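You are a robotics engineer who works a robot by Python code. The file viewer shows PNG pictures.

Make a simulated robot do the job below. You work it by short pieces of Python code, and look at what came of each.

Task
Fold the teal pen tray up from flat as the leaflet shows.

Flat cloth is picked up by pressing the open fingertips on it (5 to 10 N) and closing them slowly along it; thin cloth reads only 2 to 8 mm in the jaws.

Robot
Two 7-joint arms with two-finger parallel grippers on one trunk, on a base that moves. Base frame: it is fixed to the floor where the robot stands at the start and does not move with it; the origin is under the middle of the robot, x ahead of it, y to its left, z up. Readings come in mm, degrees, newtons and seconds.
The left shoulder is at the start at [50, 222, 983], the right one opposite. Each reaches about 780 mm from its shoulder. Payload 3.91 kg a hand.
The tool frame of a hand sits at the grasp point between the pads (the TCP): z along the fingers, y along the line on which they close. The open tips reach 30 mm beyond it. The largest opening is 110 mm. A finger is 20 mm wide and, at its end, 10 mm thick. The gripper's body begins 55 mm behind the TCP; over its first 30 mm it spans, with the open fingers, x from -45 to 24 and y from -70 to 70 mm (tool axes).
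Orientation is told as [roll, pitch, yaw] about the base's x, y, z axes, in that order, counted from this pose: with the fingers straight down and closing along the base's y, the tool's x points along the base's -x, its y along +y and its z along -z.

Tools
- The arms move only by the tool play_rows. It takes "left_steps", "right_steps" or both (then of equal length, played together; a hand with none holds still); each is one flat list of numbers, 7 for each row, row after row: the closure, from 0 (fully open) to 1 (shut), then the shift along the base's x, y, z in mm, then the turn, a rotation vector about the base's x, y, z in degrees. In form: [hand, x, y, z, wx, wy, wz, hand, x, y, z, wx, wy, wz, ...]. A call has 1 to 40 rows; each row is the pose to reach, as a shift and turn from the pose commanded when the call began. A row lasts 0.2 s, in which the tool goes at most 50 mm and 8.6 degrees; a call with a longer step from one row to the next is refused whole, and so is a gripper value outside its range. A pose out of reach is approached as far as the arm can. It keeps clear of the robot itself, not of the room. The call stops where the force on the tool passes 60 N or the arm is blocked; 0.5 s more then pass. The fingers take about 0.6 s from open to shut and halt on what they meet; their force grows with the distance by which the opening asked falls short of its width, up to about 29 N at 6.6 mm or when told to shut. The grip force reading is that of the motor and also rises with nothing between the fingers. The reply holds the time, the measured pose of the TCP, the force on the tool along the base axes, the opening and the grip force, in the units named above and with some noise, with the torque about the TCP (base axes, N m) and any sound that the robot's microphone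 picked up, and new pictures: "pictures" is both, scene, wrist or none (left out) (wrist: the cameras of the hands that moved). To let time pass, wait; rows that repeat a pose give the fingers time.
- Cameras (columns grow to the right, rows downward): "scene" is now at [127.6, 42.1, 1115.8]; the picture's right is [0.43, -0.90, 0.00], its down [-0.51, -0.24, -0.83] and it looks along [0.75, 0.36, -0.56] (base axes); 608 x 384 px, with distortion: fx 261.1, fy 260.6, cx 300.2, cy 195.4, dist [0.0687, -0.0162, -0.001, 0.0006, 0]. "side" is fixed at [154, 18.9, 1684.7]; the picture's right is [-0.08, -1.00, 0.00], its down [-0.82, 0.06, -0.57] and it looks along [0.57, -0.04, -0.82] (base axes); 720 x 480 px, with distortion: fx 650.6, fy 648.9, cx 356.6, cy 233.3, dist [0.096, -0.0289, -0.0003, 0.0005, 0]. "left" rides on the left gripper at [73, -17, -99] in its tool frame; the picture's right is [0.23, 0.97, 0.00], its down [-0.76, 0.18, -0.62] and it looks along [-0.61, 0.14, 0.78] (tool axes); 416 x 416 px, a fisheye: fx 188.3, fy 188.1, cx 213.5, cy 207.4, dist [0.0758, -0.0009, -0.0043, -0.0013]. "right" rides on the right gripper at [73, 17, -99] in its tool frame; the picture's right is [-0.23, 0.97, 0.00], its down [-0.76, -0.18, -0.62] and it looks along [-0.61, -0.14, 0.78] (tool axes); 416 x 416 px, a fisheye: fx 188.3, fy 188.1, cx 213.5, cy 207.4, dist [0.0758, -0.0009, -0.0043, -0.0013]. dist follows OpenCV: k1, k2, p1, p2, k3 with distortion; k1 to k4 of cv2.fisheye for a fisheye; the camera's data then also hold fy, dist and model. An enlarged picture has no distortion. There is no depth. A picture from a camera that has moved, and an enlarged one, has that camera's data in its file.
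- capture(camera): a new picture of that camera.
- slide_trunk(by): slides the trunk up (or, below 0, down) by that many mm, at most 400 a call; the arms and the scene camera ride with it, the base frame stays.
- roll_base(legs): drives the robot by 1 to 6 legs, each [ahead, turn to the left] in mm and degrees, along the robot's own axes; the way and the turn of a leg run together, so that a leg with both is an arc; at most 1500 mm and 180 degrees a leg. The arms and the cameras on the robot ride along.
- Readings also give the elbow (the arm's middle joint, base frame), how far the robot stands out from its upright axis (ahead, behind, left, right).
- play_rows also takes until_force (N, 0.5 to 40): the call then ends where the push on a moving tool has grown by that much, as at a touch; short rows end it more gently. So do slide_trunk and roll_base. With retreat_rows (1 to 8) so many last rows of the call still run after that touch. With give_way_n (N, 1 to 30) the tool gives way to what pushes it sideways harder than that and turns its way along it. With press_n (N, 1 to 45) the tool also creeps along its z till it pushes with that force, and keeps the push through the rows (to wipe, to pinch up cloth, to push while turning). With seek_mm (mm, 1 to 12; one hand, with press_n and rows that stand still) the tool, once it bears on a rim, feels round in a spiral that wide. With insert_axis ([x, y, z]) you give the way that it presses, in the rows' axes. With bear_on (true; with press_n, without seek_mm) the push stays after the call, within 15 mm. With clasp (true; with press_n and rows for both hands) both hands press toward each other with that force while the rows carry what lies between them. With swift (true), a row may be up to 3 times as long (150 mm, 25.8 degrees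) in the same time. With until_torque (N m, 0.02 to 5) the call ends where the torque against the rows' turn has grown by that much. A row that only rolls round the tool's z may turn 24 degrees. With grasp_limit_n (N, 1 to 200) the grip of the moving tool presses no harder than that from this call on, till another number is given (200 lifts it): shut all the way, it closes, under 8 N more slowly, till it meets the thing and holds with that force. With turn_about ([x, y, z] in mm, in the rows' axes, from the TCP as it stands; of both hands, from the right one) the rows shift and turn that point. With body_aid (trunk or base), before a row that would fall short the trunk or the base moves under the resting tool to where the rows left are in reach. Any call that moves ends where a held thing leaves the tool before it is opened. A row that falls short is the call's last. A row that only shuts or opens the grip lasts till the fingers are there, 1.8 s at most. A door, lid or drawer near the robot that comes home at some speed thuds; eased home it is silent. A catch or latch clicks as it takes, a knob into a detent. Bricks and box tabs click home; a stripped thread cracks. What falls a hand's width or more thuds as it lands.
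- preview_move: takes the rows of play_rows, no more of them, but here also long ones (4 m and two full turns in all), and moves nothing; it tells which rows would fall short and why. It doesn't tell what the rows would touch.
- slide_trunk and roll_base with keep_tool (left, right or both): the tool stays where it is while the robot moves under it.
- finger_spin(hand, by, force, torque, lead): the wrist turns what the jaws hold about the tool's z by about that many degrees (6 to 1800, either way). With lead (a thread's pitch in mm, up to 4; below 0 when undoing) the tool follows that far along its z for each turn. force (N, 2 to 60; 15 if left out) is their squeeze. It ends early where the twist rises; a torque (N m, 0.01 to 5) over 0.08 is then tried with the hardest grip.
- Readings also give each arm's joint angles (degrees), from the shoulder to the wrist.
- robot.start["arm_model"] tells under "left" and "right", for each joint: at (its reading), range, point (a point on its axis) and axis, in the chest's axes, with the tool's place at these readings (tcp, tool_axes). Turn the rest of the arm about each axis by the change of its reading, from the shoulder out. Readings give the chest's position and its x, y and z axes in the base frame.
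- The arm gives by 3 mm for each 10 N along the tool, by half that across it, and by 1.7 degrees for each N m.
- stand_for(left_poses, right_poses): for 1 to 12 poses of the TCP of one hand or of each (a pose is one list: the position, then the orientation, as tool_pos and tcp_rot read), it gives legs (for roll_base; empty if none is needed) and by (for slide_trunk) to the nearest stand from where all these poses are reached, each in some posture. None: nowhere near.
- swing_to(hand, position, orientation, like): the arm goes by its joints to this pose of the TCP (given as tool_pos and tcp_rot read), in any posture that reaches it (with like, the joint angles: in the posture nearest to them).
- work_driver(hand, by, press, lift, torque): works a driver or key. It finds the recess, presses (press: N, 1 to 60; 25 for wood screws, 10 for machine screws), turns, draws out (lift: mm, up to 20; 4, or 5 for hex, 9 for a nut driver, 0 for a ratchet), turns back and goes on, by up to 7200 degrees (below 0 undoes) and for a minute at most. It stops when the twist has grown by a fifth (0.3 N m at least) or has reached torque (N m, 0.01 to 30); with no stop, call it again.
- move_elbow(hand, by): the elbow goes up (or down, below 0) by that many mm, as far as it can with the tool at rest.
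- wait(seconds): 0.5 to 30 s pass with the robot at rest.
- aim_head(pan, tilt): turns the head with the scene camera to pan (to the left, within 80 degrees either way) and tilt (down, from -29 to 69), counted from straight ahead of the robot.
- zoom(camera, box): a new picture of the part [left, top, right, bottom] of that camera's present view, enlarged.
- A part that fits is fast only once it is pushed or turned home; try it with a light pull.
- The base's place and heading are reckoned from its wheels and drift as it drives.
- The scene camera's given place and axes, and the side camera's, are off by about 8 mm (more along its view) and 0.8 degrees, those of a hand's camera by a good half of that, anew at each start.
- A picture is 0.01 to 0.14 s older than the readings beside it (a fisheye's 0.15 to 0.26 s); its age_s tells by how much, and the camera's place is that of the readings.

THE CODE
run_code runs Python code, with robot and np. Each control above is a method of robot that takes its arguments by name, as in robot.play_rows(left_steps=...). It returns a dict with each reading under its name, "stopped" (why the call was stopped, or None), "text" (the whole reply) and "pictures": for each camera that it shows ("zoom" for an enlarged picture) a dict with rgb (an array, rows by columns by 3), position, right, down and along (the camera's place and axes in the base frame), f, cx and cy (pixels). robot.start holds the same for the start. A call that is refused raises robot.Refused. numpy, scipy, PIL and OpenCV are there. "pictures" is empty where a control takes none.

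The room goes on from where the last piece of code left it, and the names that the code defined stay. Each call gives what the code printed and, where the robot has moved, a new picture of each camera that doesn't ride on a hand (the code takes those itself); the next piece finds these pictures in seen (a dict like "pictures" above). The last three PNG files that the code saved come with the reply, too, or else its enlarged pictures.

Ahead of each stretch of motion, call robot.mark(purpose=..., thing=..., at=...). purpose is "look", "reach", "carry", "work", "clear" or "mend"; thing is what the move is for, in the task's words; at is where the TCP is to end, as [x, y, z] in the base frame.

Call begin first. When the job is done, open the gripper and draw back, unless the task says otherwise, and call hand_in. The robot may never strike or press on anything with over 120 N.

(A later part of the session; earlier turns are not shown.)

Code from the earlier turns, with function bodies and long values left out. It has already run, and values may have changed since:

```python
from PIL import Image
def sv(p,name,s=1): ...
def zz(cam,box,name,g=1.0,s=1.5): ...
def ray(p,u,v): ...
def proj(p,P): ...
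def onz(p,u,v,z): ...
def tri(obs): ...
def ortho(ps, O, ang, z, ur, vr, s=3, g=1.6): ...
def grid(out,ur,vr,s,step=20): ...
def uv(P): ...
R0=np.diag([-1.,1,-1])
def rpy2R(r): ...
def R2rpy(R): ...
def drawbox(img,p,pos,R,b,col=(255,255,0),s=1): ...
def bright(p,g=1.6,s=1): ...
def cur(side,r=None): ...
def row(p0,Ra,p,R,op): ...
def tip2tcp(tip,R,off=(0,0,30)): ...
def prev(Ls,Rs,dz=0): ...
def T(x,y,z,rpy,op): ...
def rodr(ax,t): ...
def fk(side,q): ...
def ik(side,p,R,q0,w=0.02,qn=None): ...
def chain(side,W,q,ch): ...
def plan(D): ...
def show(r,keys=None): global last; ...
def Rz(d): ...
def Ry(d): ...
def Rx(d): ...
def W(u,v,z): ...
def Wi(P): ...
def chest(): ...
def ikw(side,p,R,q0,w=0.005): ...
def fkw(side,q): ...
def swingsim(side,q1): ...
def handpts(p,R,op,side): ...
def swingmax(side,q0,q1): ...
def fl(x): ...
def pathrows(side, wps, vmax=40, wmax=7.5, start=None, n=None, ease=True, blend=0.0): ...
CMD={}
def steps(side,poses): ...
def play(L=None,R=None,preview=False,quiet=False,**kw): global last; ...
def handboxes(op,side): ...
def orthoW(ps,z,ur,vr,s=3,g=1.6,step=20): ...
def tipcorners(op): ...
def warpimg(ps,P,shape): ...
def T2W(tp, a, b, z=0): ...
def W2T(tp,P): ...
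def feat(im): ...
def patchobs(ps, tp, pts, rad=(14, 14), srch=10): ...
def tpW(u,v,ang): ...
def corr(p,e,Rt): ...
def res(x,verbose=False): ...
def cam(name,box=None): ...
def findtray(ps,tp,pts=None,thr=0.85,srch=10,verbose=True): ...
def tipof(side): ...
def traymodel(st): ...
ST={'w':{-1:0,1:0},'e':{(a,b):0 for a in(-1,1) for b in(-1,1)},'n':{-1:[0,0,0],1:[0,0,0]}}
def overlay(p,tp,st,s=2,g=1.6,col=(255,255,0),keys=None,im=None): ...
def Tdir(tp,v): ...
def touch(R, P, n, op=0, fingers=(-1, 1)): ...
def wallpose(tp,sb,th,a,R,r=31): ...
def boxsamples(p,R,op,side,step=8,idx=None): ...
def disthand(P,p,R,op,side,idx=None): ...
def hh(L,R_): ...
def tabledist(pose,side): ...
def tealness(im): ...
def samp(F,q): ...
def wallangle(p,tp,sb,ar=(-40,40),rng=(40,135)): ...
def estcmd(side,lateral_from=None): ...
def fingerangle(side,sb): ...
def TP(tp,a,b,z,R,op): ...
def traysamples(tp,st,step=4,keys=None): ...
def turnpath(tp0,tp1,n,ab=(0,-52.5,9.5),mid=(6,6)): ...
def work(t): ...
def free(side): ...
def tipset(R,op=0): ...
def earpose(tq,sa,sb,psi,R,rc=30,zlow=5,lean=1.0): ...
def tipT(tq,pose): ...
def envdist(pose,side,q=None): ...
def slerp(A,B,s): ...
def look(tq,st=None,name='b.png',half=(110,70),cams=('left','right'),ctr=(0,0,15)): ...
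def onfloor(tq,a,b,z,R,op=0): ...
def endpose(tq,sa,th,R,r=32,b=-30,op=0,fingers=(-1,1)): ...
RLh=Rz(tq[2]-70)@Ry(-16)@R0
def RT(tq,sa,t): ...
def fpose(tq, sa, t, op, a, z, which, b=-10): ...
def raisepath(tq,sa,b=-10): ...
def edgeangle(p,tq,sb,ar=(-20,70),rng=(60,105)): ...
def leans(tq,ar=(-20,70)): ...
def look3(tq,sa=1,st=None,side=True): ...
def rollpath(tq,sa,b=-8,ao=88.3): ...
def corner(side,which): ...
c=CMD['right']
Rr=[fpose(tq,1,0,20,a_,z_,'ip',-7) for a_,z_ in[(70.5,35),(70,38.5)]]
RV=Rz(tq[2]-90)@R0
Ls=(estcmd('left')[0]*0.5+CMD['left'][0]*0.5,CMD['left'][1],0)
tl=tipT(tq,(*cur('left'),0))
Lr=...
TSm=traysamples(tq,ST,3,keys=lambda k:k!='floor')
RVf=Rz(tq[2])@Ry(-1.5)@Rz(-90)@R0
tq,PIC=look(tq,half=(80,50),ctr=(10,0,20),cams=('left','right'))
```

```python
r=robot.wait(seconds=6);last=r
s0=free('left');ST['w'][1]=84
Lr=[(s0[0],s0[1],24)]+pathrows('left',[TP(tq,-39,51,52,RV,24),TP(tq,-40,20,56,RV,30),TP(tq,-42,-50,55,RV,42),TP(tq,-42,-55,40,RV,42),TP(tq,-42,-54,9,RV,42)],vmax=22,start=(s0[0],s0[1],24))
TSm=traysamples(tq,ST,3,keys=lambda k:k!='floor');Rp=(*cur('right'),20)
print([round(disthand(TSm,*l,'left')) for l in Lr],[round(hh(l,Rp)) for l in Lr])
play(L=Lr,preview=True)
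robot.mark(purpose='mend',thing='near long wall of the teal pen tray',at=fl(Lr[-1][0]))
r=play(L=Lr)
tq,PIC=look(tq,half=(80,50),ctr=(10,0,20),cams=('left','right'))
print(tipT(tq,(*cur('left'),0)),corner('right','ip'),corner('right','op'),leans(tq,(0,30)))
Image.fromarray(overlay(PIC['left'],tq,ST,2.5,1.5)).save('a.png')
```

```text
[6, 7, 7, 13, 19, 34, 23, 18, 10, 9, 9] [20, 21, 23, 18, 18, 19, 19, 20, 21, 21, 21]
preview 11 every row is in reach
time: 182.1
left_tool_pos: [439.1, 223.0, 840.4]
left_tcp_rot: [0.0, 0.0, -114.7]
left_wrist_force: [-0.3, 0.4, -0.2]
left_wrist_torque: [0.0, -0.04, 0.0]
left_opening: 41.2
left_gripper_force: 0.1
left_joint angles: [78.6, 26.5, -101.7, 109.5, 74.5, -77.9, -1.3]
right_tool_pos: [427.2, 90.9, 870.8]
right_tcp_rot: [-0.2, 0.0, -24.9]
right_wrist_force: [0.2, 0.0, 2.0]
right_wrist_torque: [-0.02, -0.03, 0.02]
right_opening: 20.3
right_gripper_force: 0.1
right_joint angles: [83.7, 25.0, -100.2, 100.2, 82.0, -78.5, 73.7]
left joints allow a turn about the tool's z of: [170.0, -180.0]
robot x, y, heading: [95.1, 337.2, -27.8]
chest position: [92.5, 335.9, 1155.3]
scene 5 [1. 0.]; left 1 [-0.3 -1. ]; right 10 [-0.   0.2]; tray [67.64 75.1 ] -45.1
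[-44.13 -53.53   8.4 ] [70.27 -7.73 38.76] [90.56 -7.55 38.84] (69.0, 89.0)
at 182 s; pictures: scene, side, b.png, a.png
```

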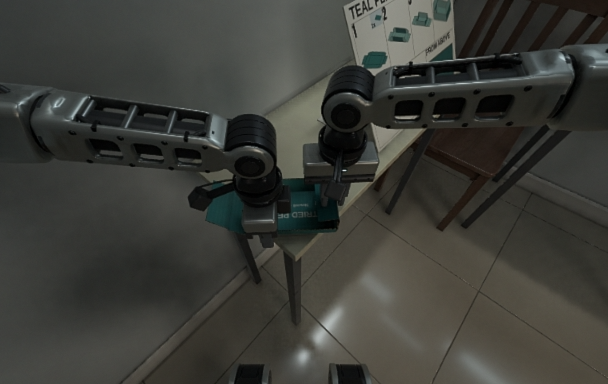

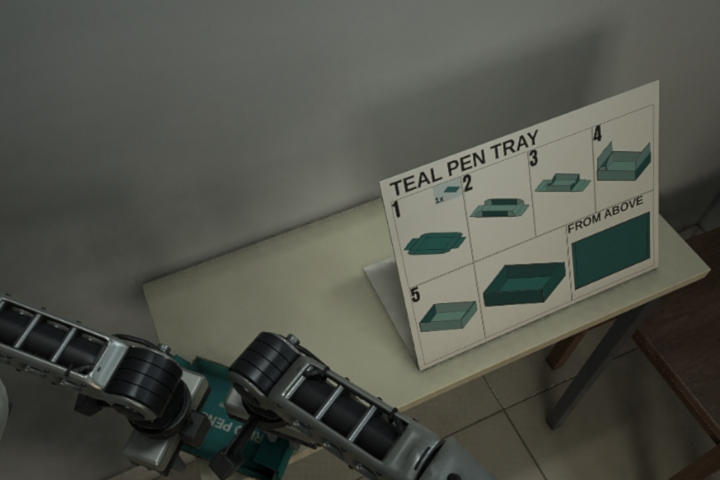

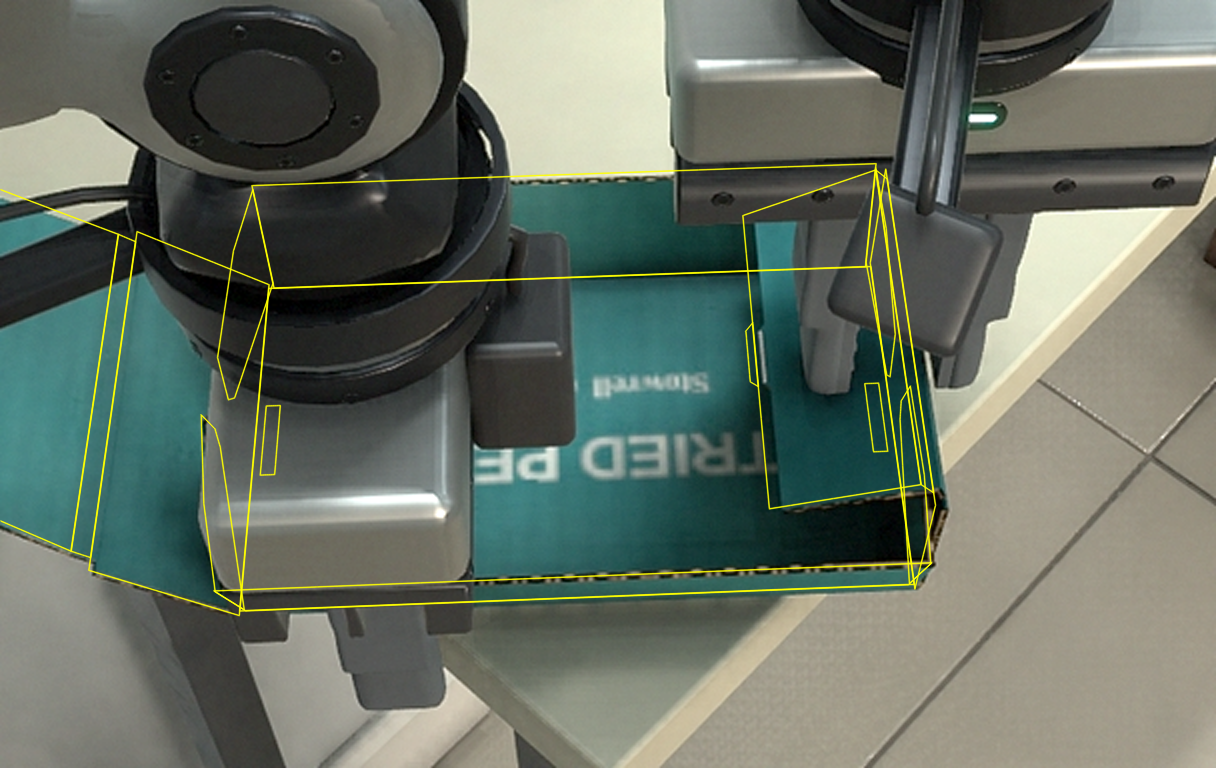

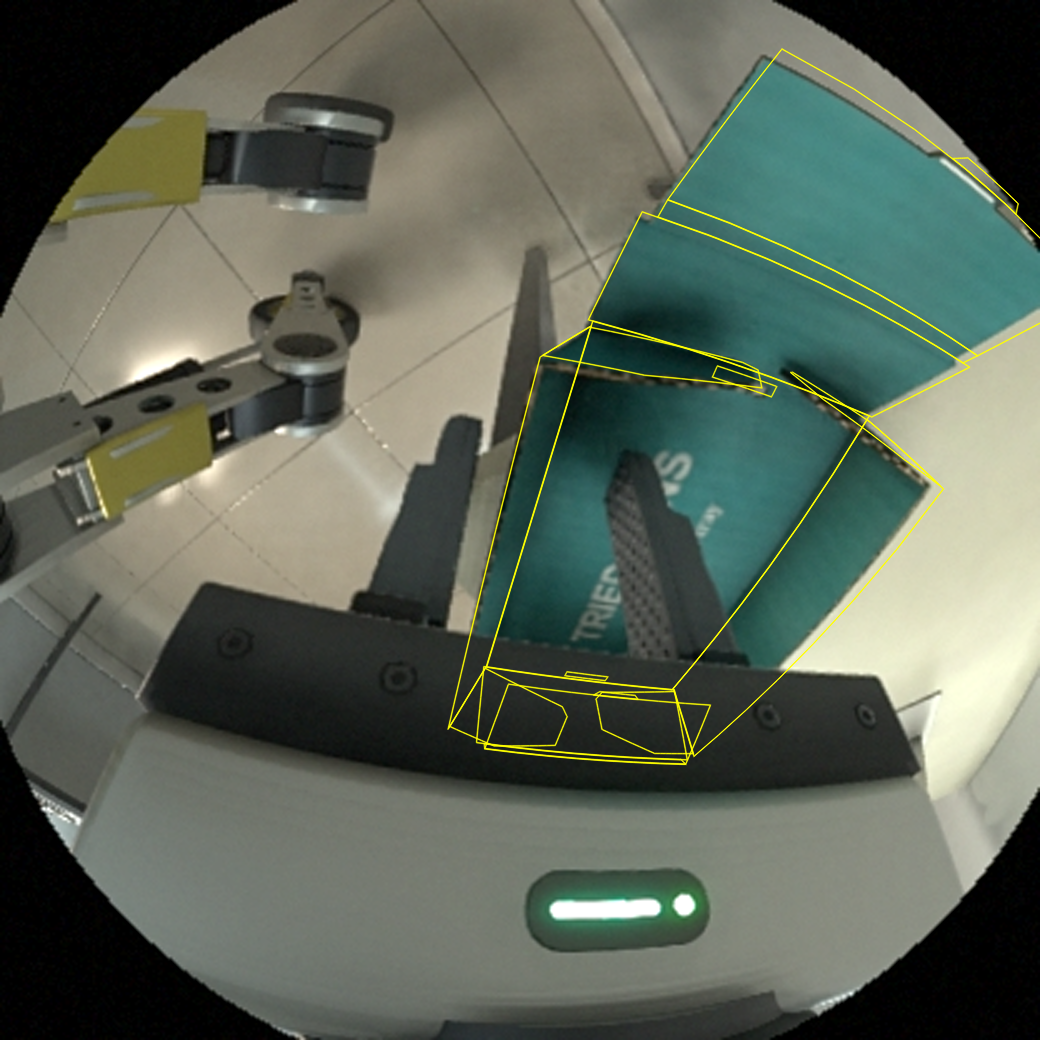

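```python
free('left')
RVn=Rz(tq[2])@Ry(1.0)@Rz(-90)@R0
r=play(L=[TP(tq,-44,-52.3,8.5,RVn,34),TP(tq,-44,-52,8.5,RVn,0)],grasp_limit_n=15)
ST['w']={-1:91,1:89};ST['n'][1]=[86,55,60]
tq,z1,z2=look3(tq)
print(tipT(tq,(*cur('left'),0)),corner('right','ip'),corner('right','op'),leans(tq,(10,35)))
```

```text
time: 184.1
left_tool_pos: [439.9, 221.1, 841.7]
left_tcp_rot: [-1.2, -0.1, -115.5]
left_wrist_force: [-0.4, -1.0, 1.8]
left_wrist_torque: [0.09, -0.07, -0.02]
left_opening: 1.4
left_gripper_force: 29.2
left_joint angles: [78.7, 26.5, -101.3, 108.2, 76.2, -78.0, -3.8]
right_tool_pos: [427.1, 91.0, 870.6]
right_tcp_rot: [-0.2, 0.0, -24.8]
right_wrist_force: [-0.6, 0.4, 1.2]
right_wrist_torque: [0.01, -0.01, 0.0]
right_opening: 20.3
right_gripper_force: 0.5
right_joint angles: [83.7, 25.0, -100.2, 100.2, 82.0, -78.5, 73.7]
left joints allow a turn about the tool's z of: [170.0, -180.0]
robot x, y, heading: [95.2, 337.2, -27.8]
chest position: [92.5, 335.8, 1155.3]
scene 5 [ 0.3 -0.7]; tray [67.49 74.47] -45.2
[-42.93 -52.17   9.71] [69.9  -7.18 38.56] [90.2  -6.93 38.64] (90.0, 88.0)
at 184 s; pictures: scene, side, c.png, a.png, b.png
```

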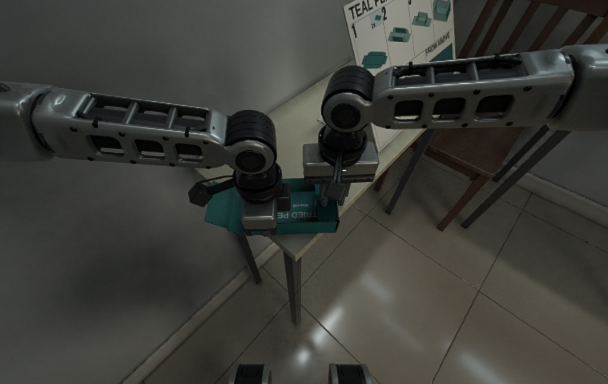

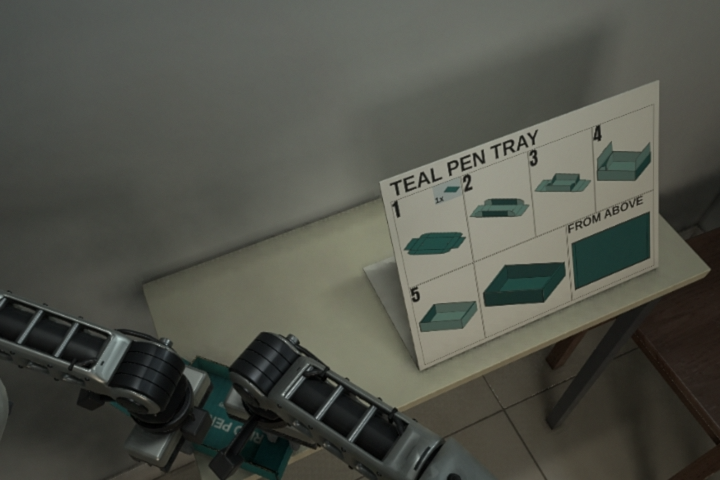

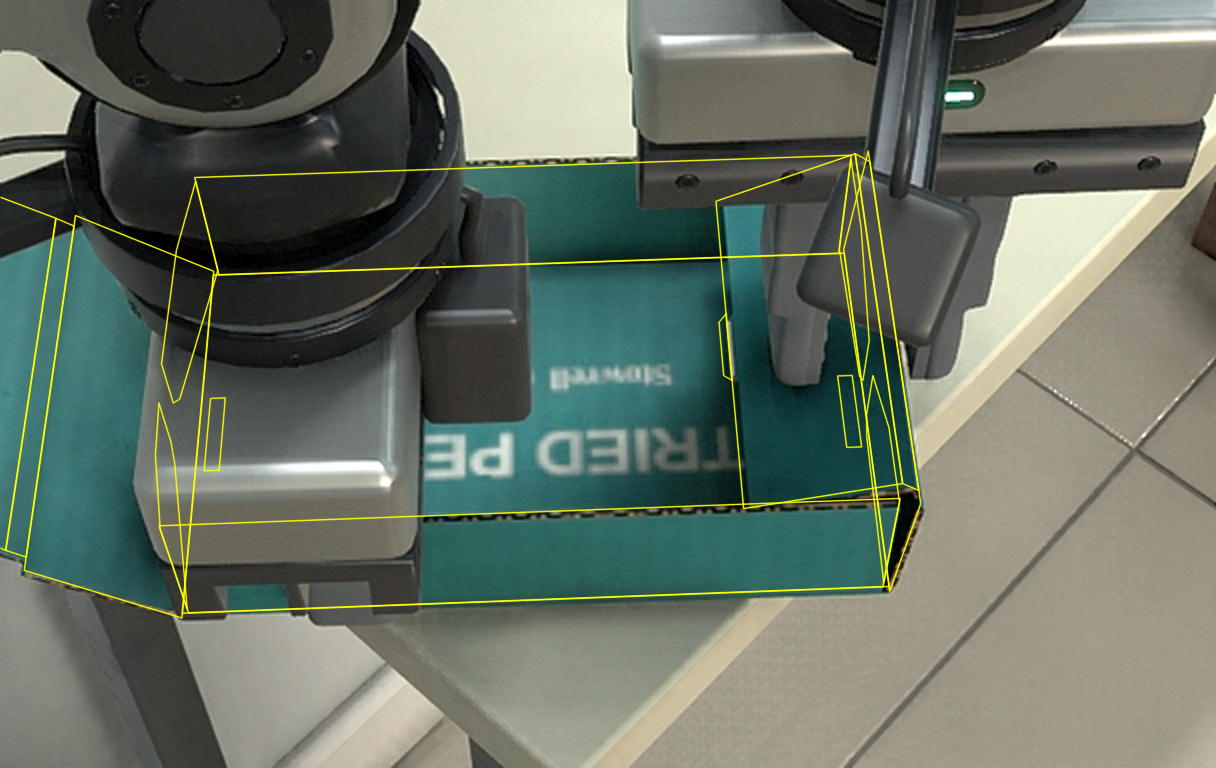

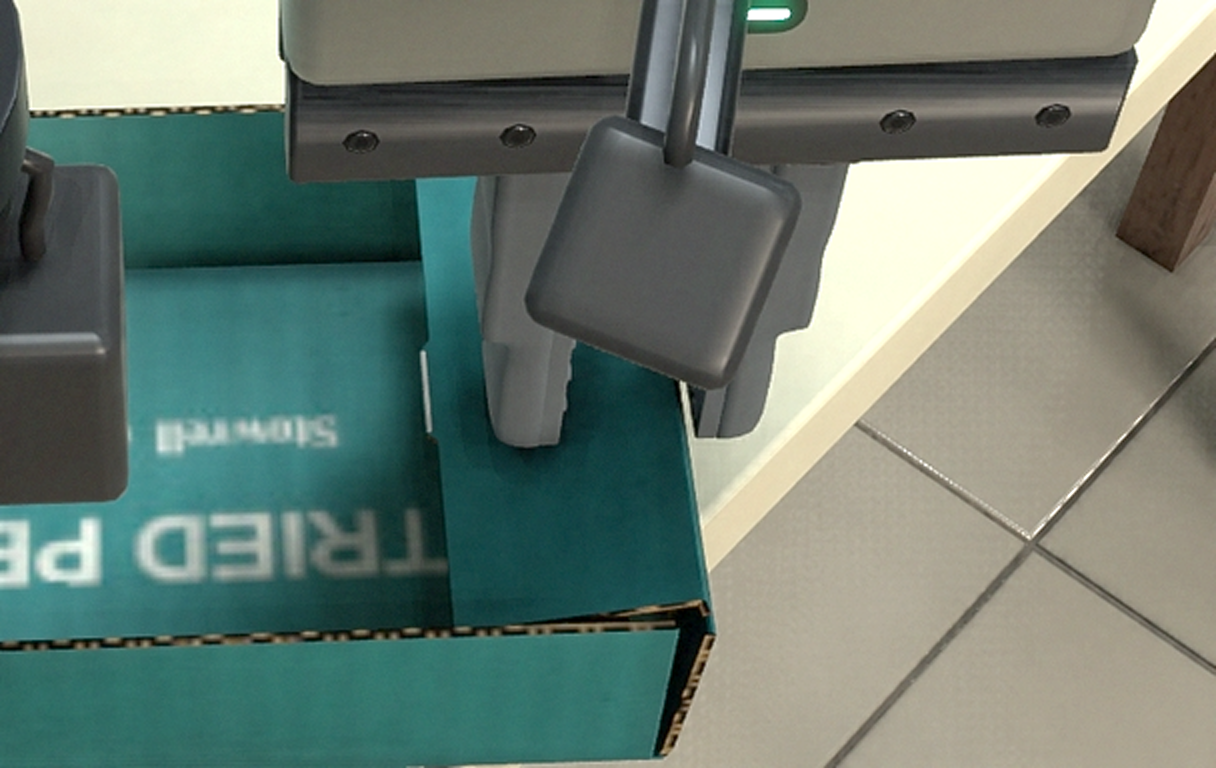

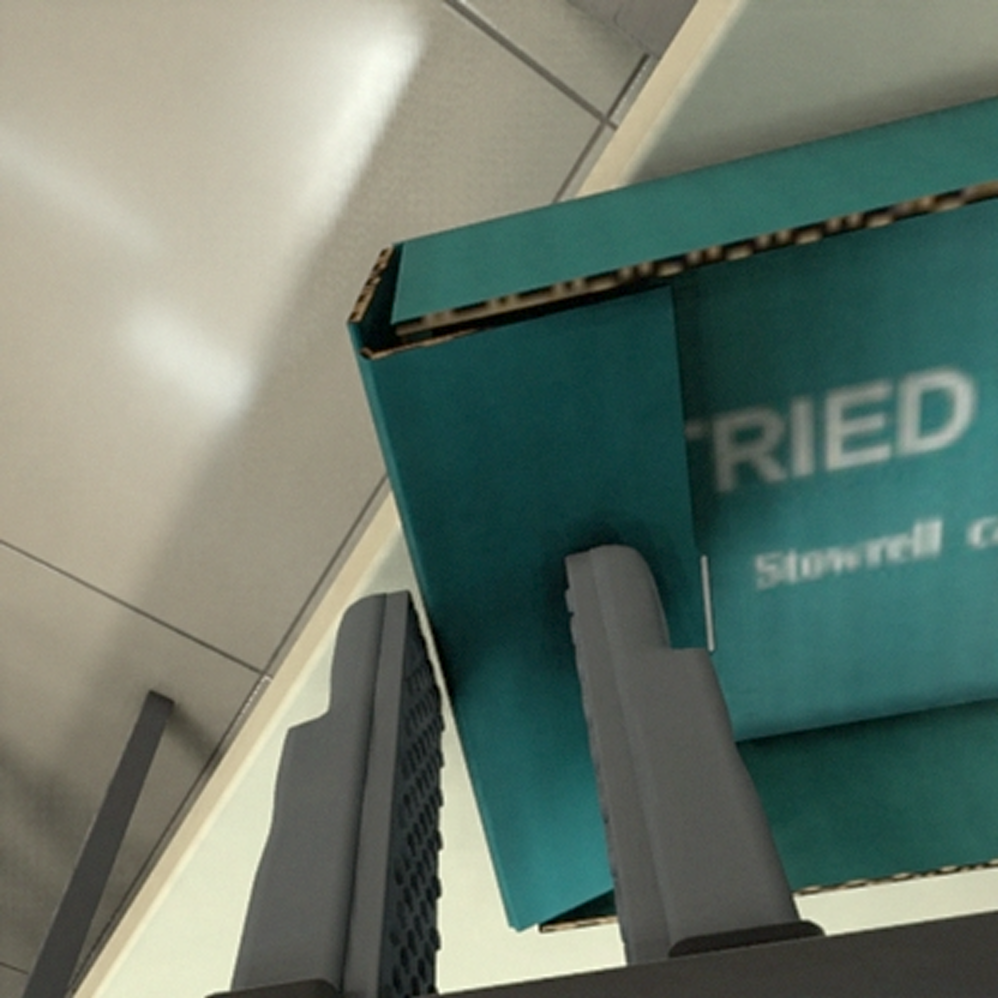

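```python
free('right')
P=[fpose(tq,1,0,op,a_,z_,'ip',-6) for op,a_,z_ in[(24,69.5,38),(24,69.5,34.5),(21,70,31.5),(17.5,71.5,29),(14,73.5,27)]]
robot.mark(purpose='work',thing='right inner wall of the teal pen tray',at=fl(P[-1][0]))
r=play(R=P,until_force=14)
print(corner('right','ip'),corner('right','op'))
ST['n'][1]=[89,70,82]
tq,z1,z2=look3(tq)
print(leans(tq,(10,35)))
```

```text
time: 185.5
left_tool_pos: [439.9, 221.4, 841.7]
left_tcp_rot: [-1.1, -0.1, -115.5]
left_wrist_force: [0.2, 1.3, 0.5]
left_wrist_torque: [-0.01, 0.0, 0.05]
left_opening: 1.5
left_gripper_force: 14.8
left_joint angles: [78.7, 26.5, -101.3, 108.3, 76.1, -78.0, -3.7]
right_tool_pos: [427.6, 88.6, 858.4]
right_tcp_rot: [0.1, 0.2, -25.6]
right_wrist_force: [-0.5, -0.4, 2.7]
right_wrist_torque: [0.01, -0.01, 0.0]
right_opening: 13.8
right_gripper_force: 0.0
right_joint angles: [82.5, 24.8, -100.6, 99.1, 81.0, -77.6, 73.8]
right joints allow a turn about the tool's z of: [100.0, -240.0]
robot x, y, heading: [95.2, 337.2, -27.8]
chest position: [92.6, 335.9, 1155.3]
[74.94 -5.67 26.41] [88.74 -5.69 26.39]
scene 5 [-0.3  0. ]; tray [67.25 74.71] -45.2
(90.0, 88.0)
at 186 s; pictures: scene, side, c.png, a.png, b.png
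```

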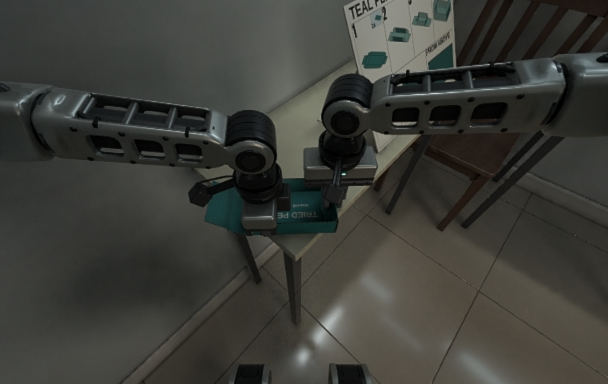

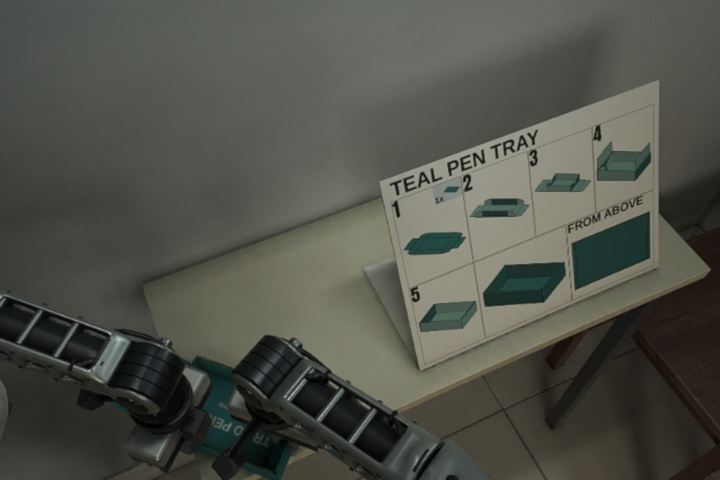

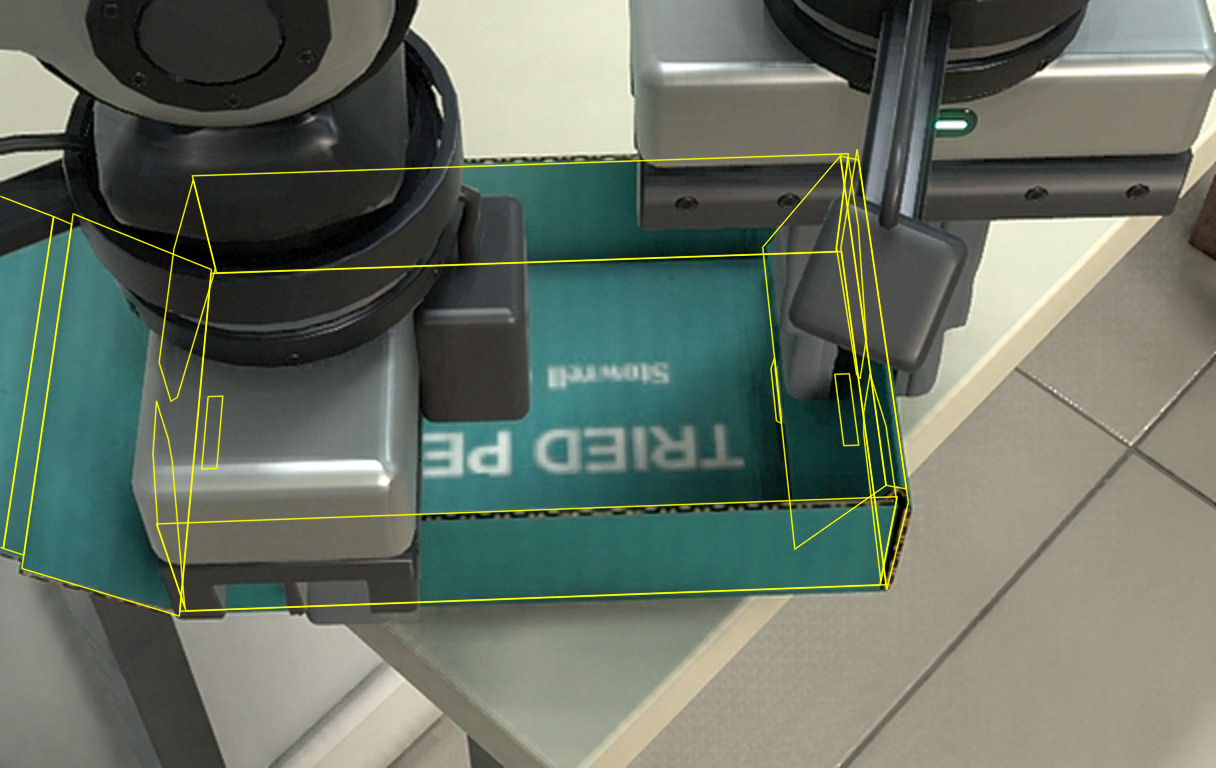

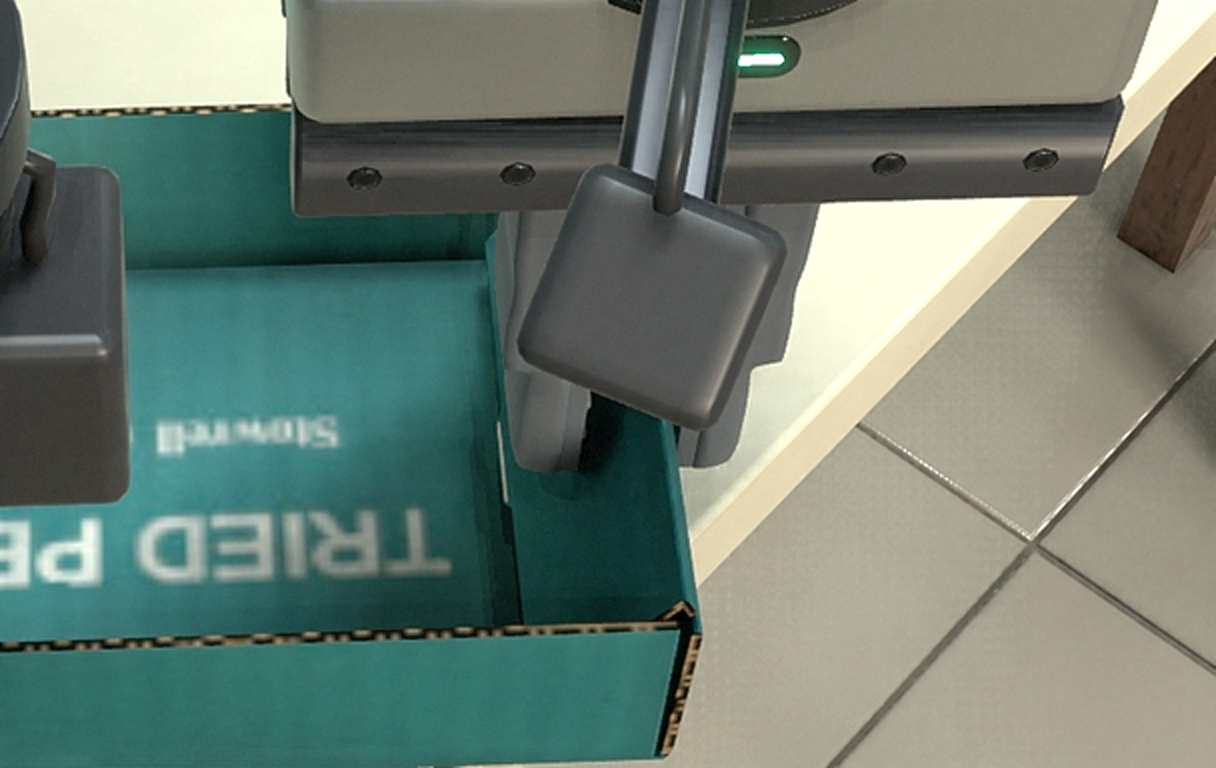

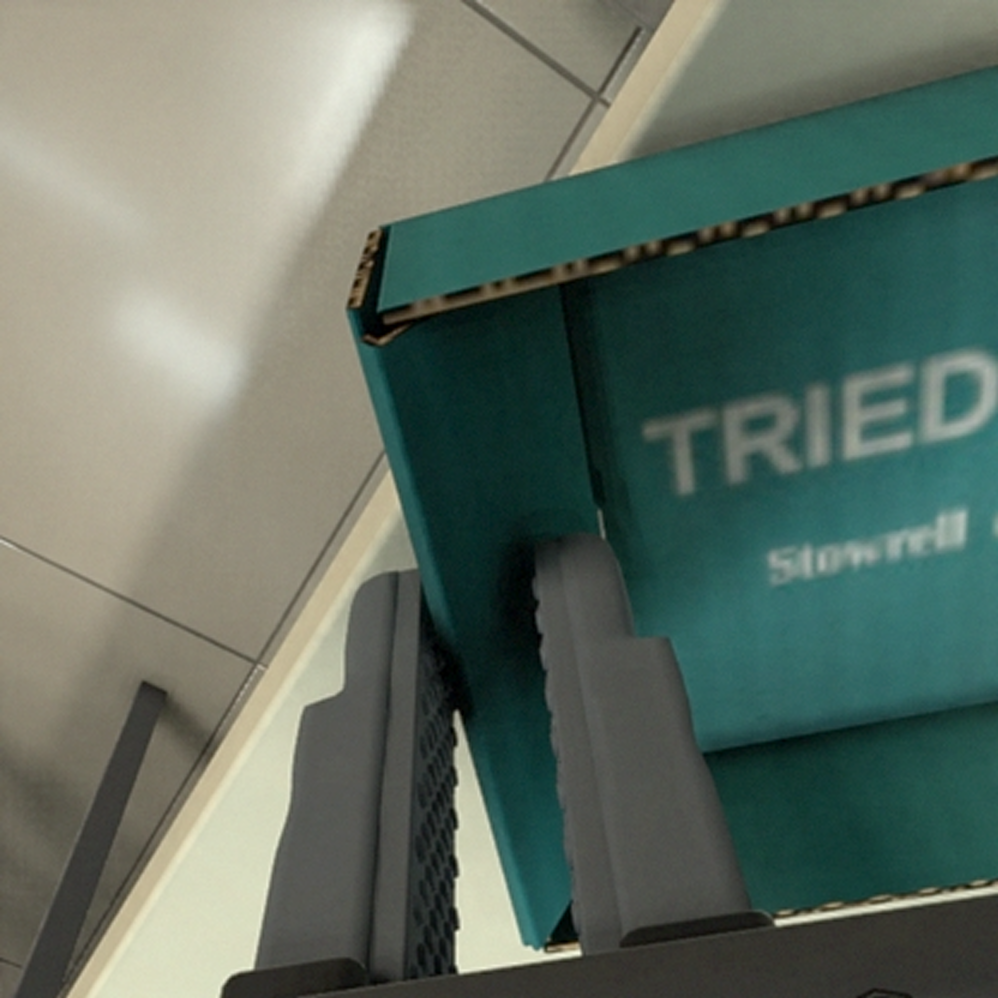

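```python
free('right')
P=[fpose(tq,1,0,op,a_,z_,'op',-5) for op,a_,z_ in[(13.8,87.8,21),(13.8,87.3,15),(13.8,87,10),(10.5,86.8,8.5),(6.5,86.8,8)]]
r=play(R=P+[P[-1]]*2,until_force=25)
print(corner('right','ip'),corner('right','op'))
ST['n'][1]=[90,55,122]
tq,z1,z2=look3(tq)
print(leans(tq,(10,35)))
```

```text
time: 187.6
left_tool_pos: [440.5, 220.9, 841.9]
left_tcp_rot: [-1.1, 0.0, -115.5]
left_wrist_force: [0.6, -1.2, -0.4]
left_mean force: [0.5, 2.55, 0.52]
left_wrist_torque: [0.05, -0.08, 0.08]
left_opening: 1.5
left_gripper_force: 15.3
left_joint angles: [78.7, 26.5, -101.3, 108.4, 76.1, -78.0, -3.7]
right_tool_pos: [428.6, 88.1, 843.2]
right_tcp_rot: [-0.2, -0.4, -25.5]
right_wrist_force: [-1.3, 0.9, 0.2]
right_mean force: [0.08, -3.36, 6.65]
right_wrist_torque: [0.04, 0.06, -0.01]
right_opening: 8.0
right_gripper_force: 2.9
right_joint angles: [80.6, 24.6, -101.7, 98.3, 78.6, -76.0, 73.8]
right joints allow a turn about the tool's z of: [100.0, -240.0]
robot x, y, heading: [95.1, 337.2, -27.8]
chest position: [92.6, 335.9, 1155.2]
stopped in row 7 (right hand): the held thing left the tool; the commanded pose is now the measured one
[78.35 -4.25 11.19] [86.35 -4.25 11.21]
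scene 5 [-0.3  0.3]; tray [67.35 75.18] -45.5
(90.0, 88.0)
at 188 s; pictures: scene, side, c.png, a.png, b.png
```

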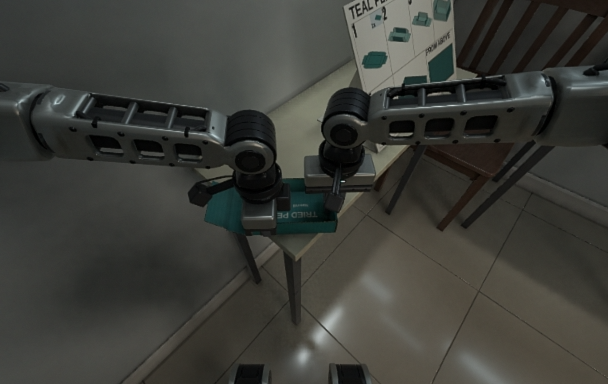

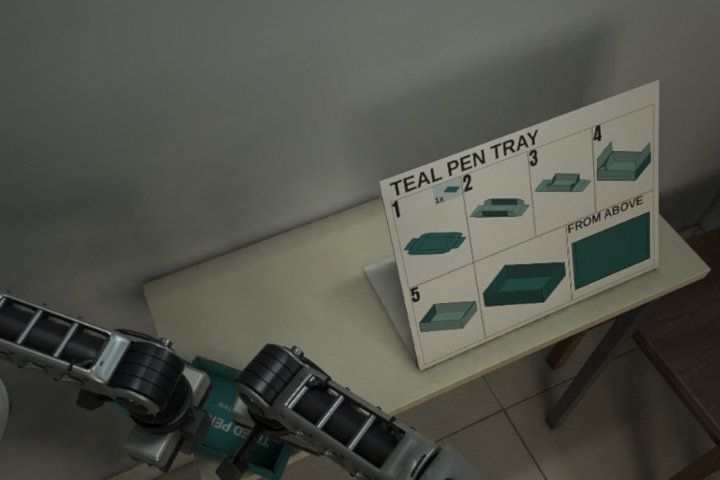

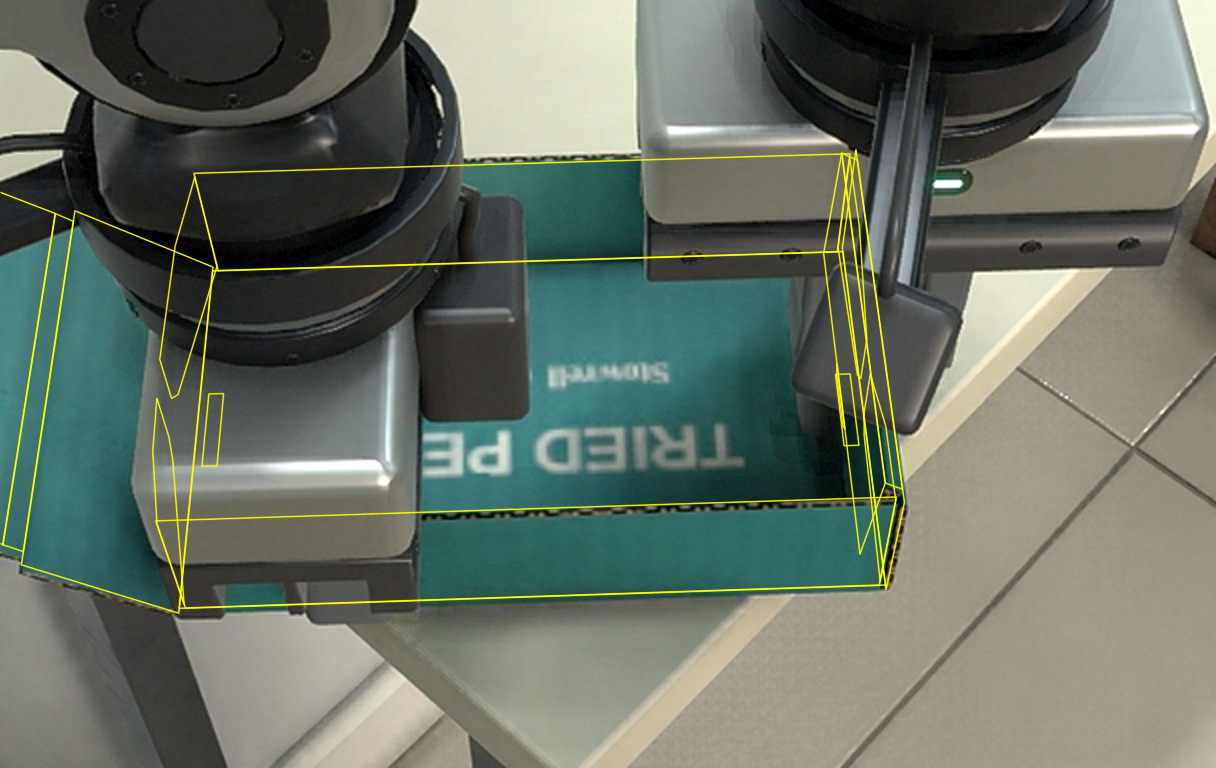

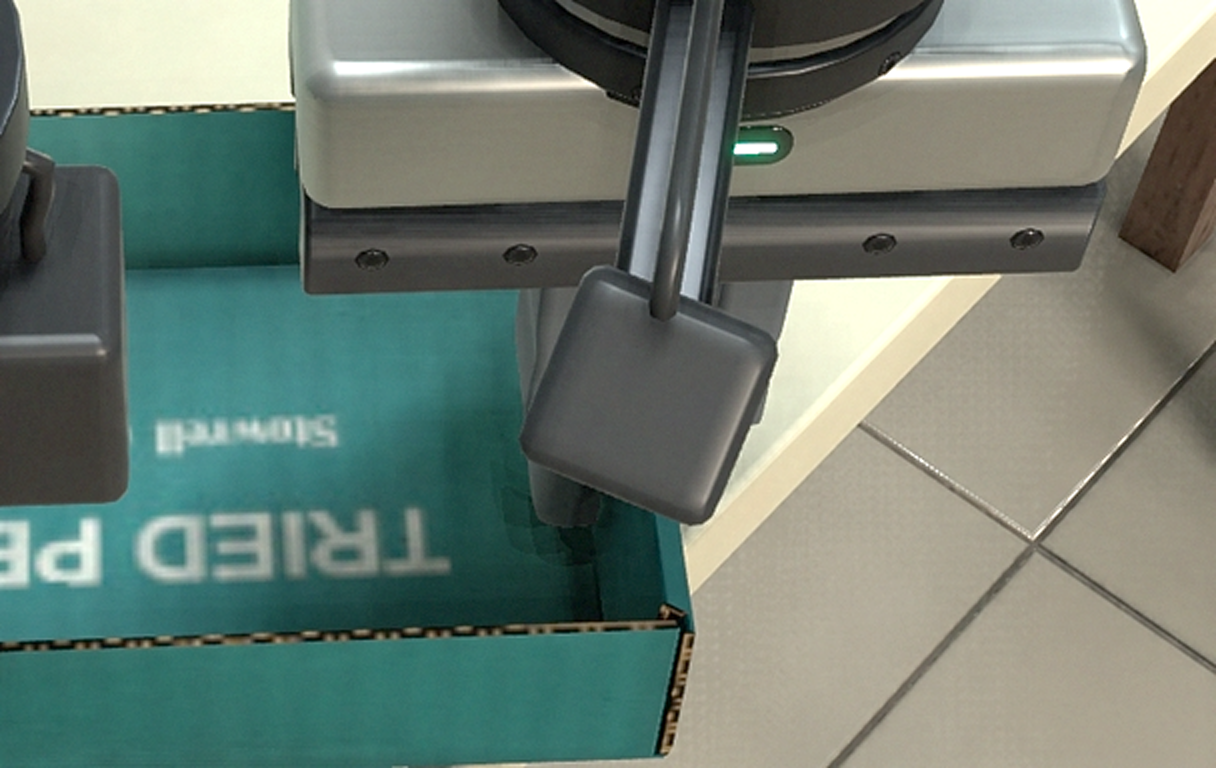

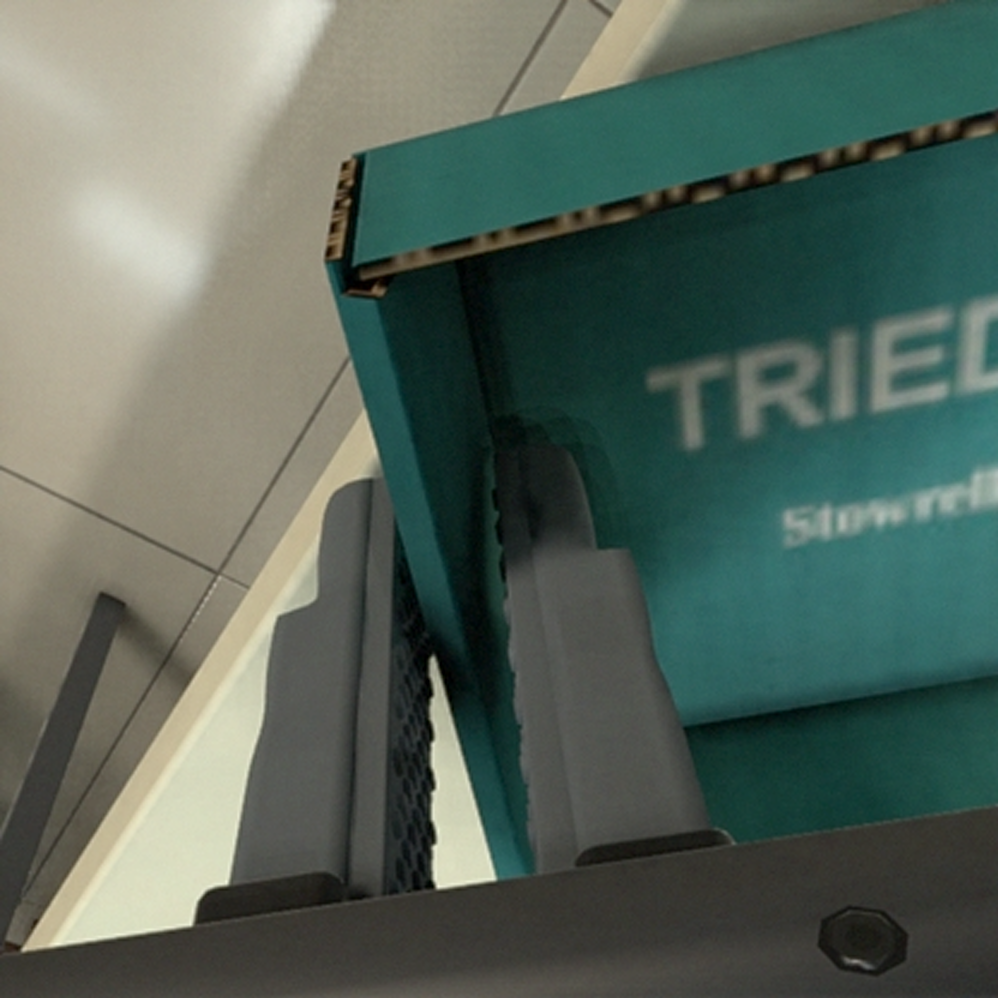

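```python
import inspect
print(last['text'])
tq,z1,z2=look3(tq,1)
print(corner('right','ip'),corner('right','op'))
print(leans(tq))
```

```text
time: 187.6
left_tool_pos: [440.5, 220.9, 841.9]
left_tcp_rot: [-1.1, 0.0, -115.5]
left_wrist_force: [0.6, -1.2, -0.4]
left_mean force: [0.5, 2.55, 0.52]
left_wrist_torque: [0.05, -0.08, 0.08]
left_opening: 1.5
left_gripper_force: 15.3
left_joint angles: [78.7, 26.5, -101.3, 108.4, 76.1, -78.0, -3.7]
left_elbow: [531.9, 485.7, 1096.2]
right_tool_pos: [428.6, 88.1, 843.2]
right_tcp_rot: [-0.2, -0.4, -25.5]
right_wrist_force: [-1.3, 0.9, 0.2]
right_mean force: [0.08, -3.36, 6.65]
right_wrist_torque: [0.04, 0.06, -0.01]
right_opening: 8.0
right_gripper_force: 2.9
right_joint angles: [80.6, 24.6, -101.7, 98.3, 78.6, -76.0, 73.8]
right_elbow: [229.8, -103.6, 1105.6]
right joints allow a turn about the tool's z of: [100.0, -240.0]
trunk travel left (down, up): [-397.0, 86.0]
robot x, y, heading: [95.1, 337.2, -27.8]
stands out: [458.0, 293.0, 398.0, 390.0]
chest position: [92.6, 335.9, 1155.2]
chest axes: [[0.8854, -0.4648, 0.0001], [0.4648, 0.8854, 0.0], [-0.0001, 0.0, 1.0]]
head pan, tilt: [0.0, 53.9]
stopped in row 7 (right hand): the held thing left the tool; the commanded pose is now the measured one
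scene 5 [-0.  0.]; tray [67.35 75.18] -45.5
[78.64 -4.24 11.19] [86.64 -4.2  11.21]
(90.0, 88.5)
at 188 s; pictures: c.png, a.png, b.png
```

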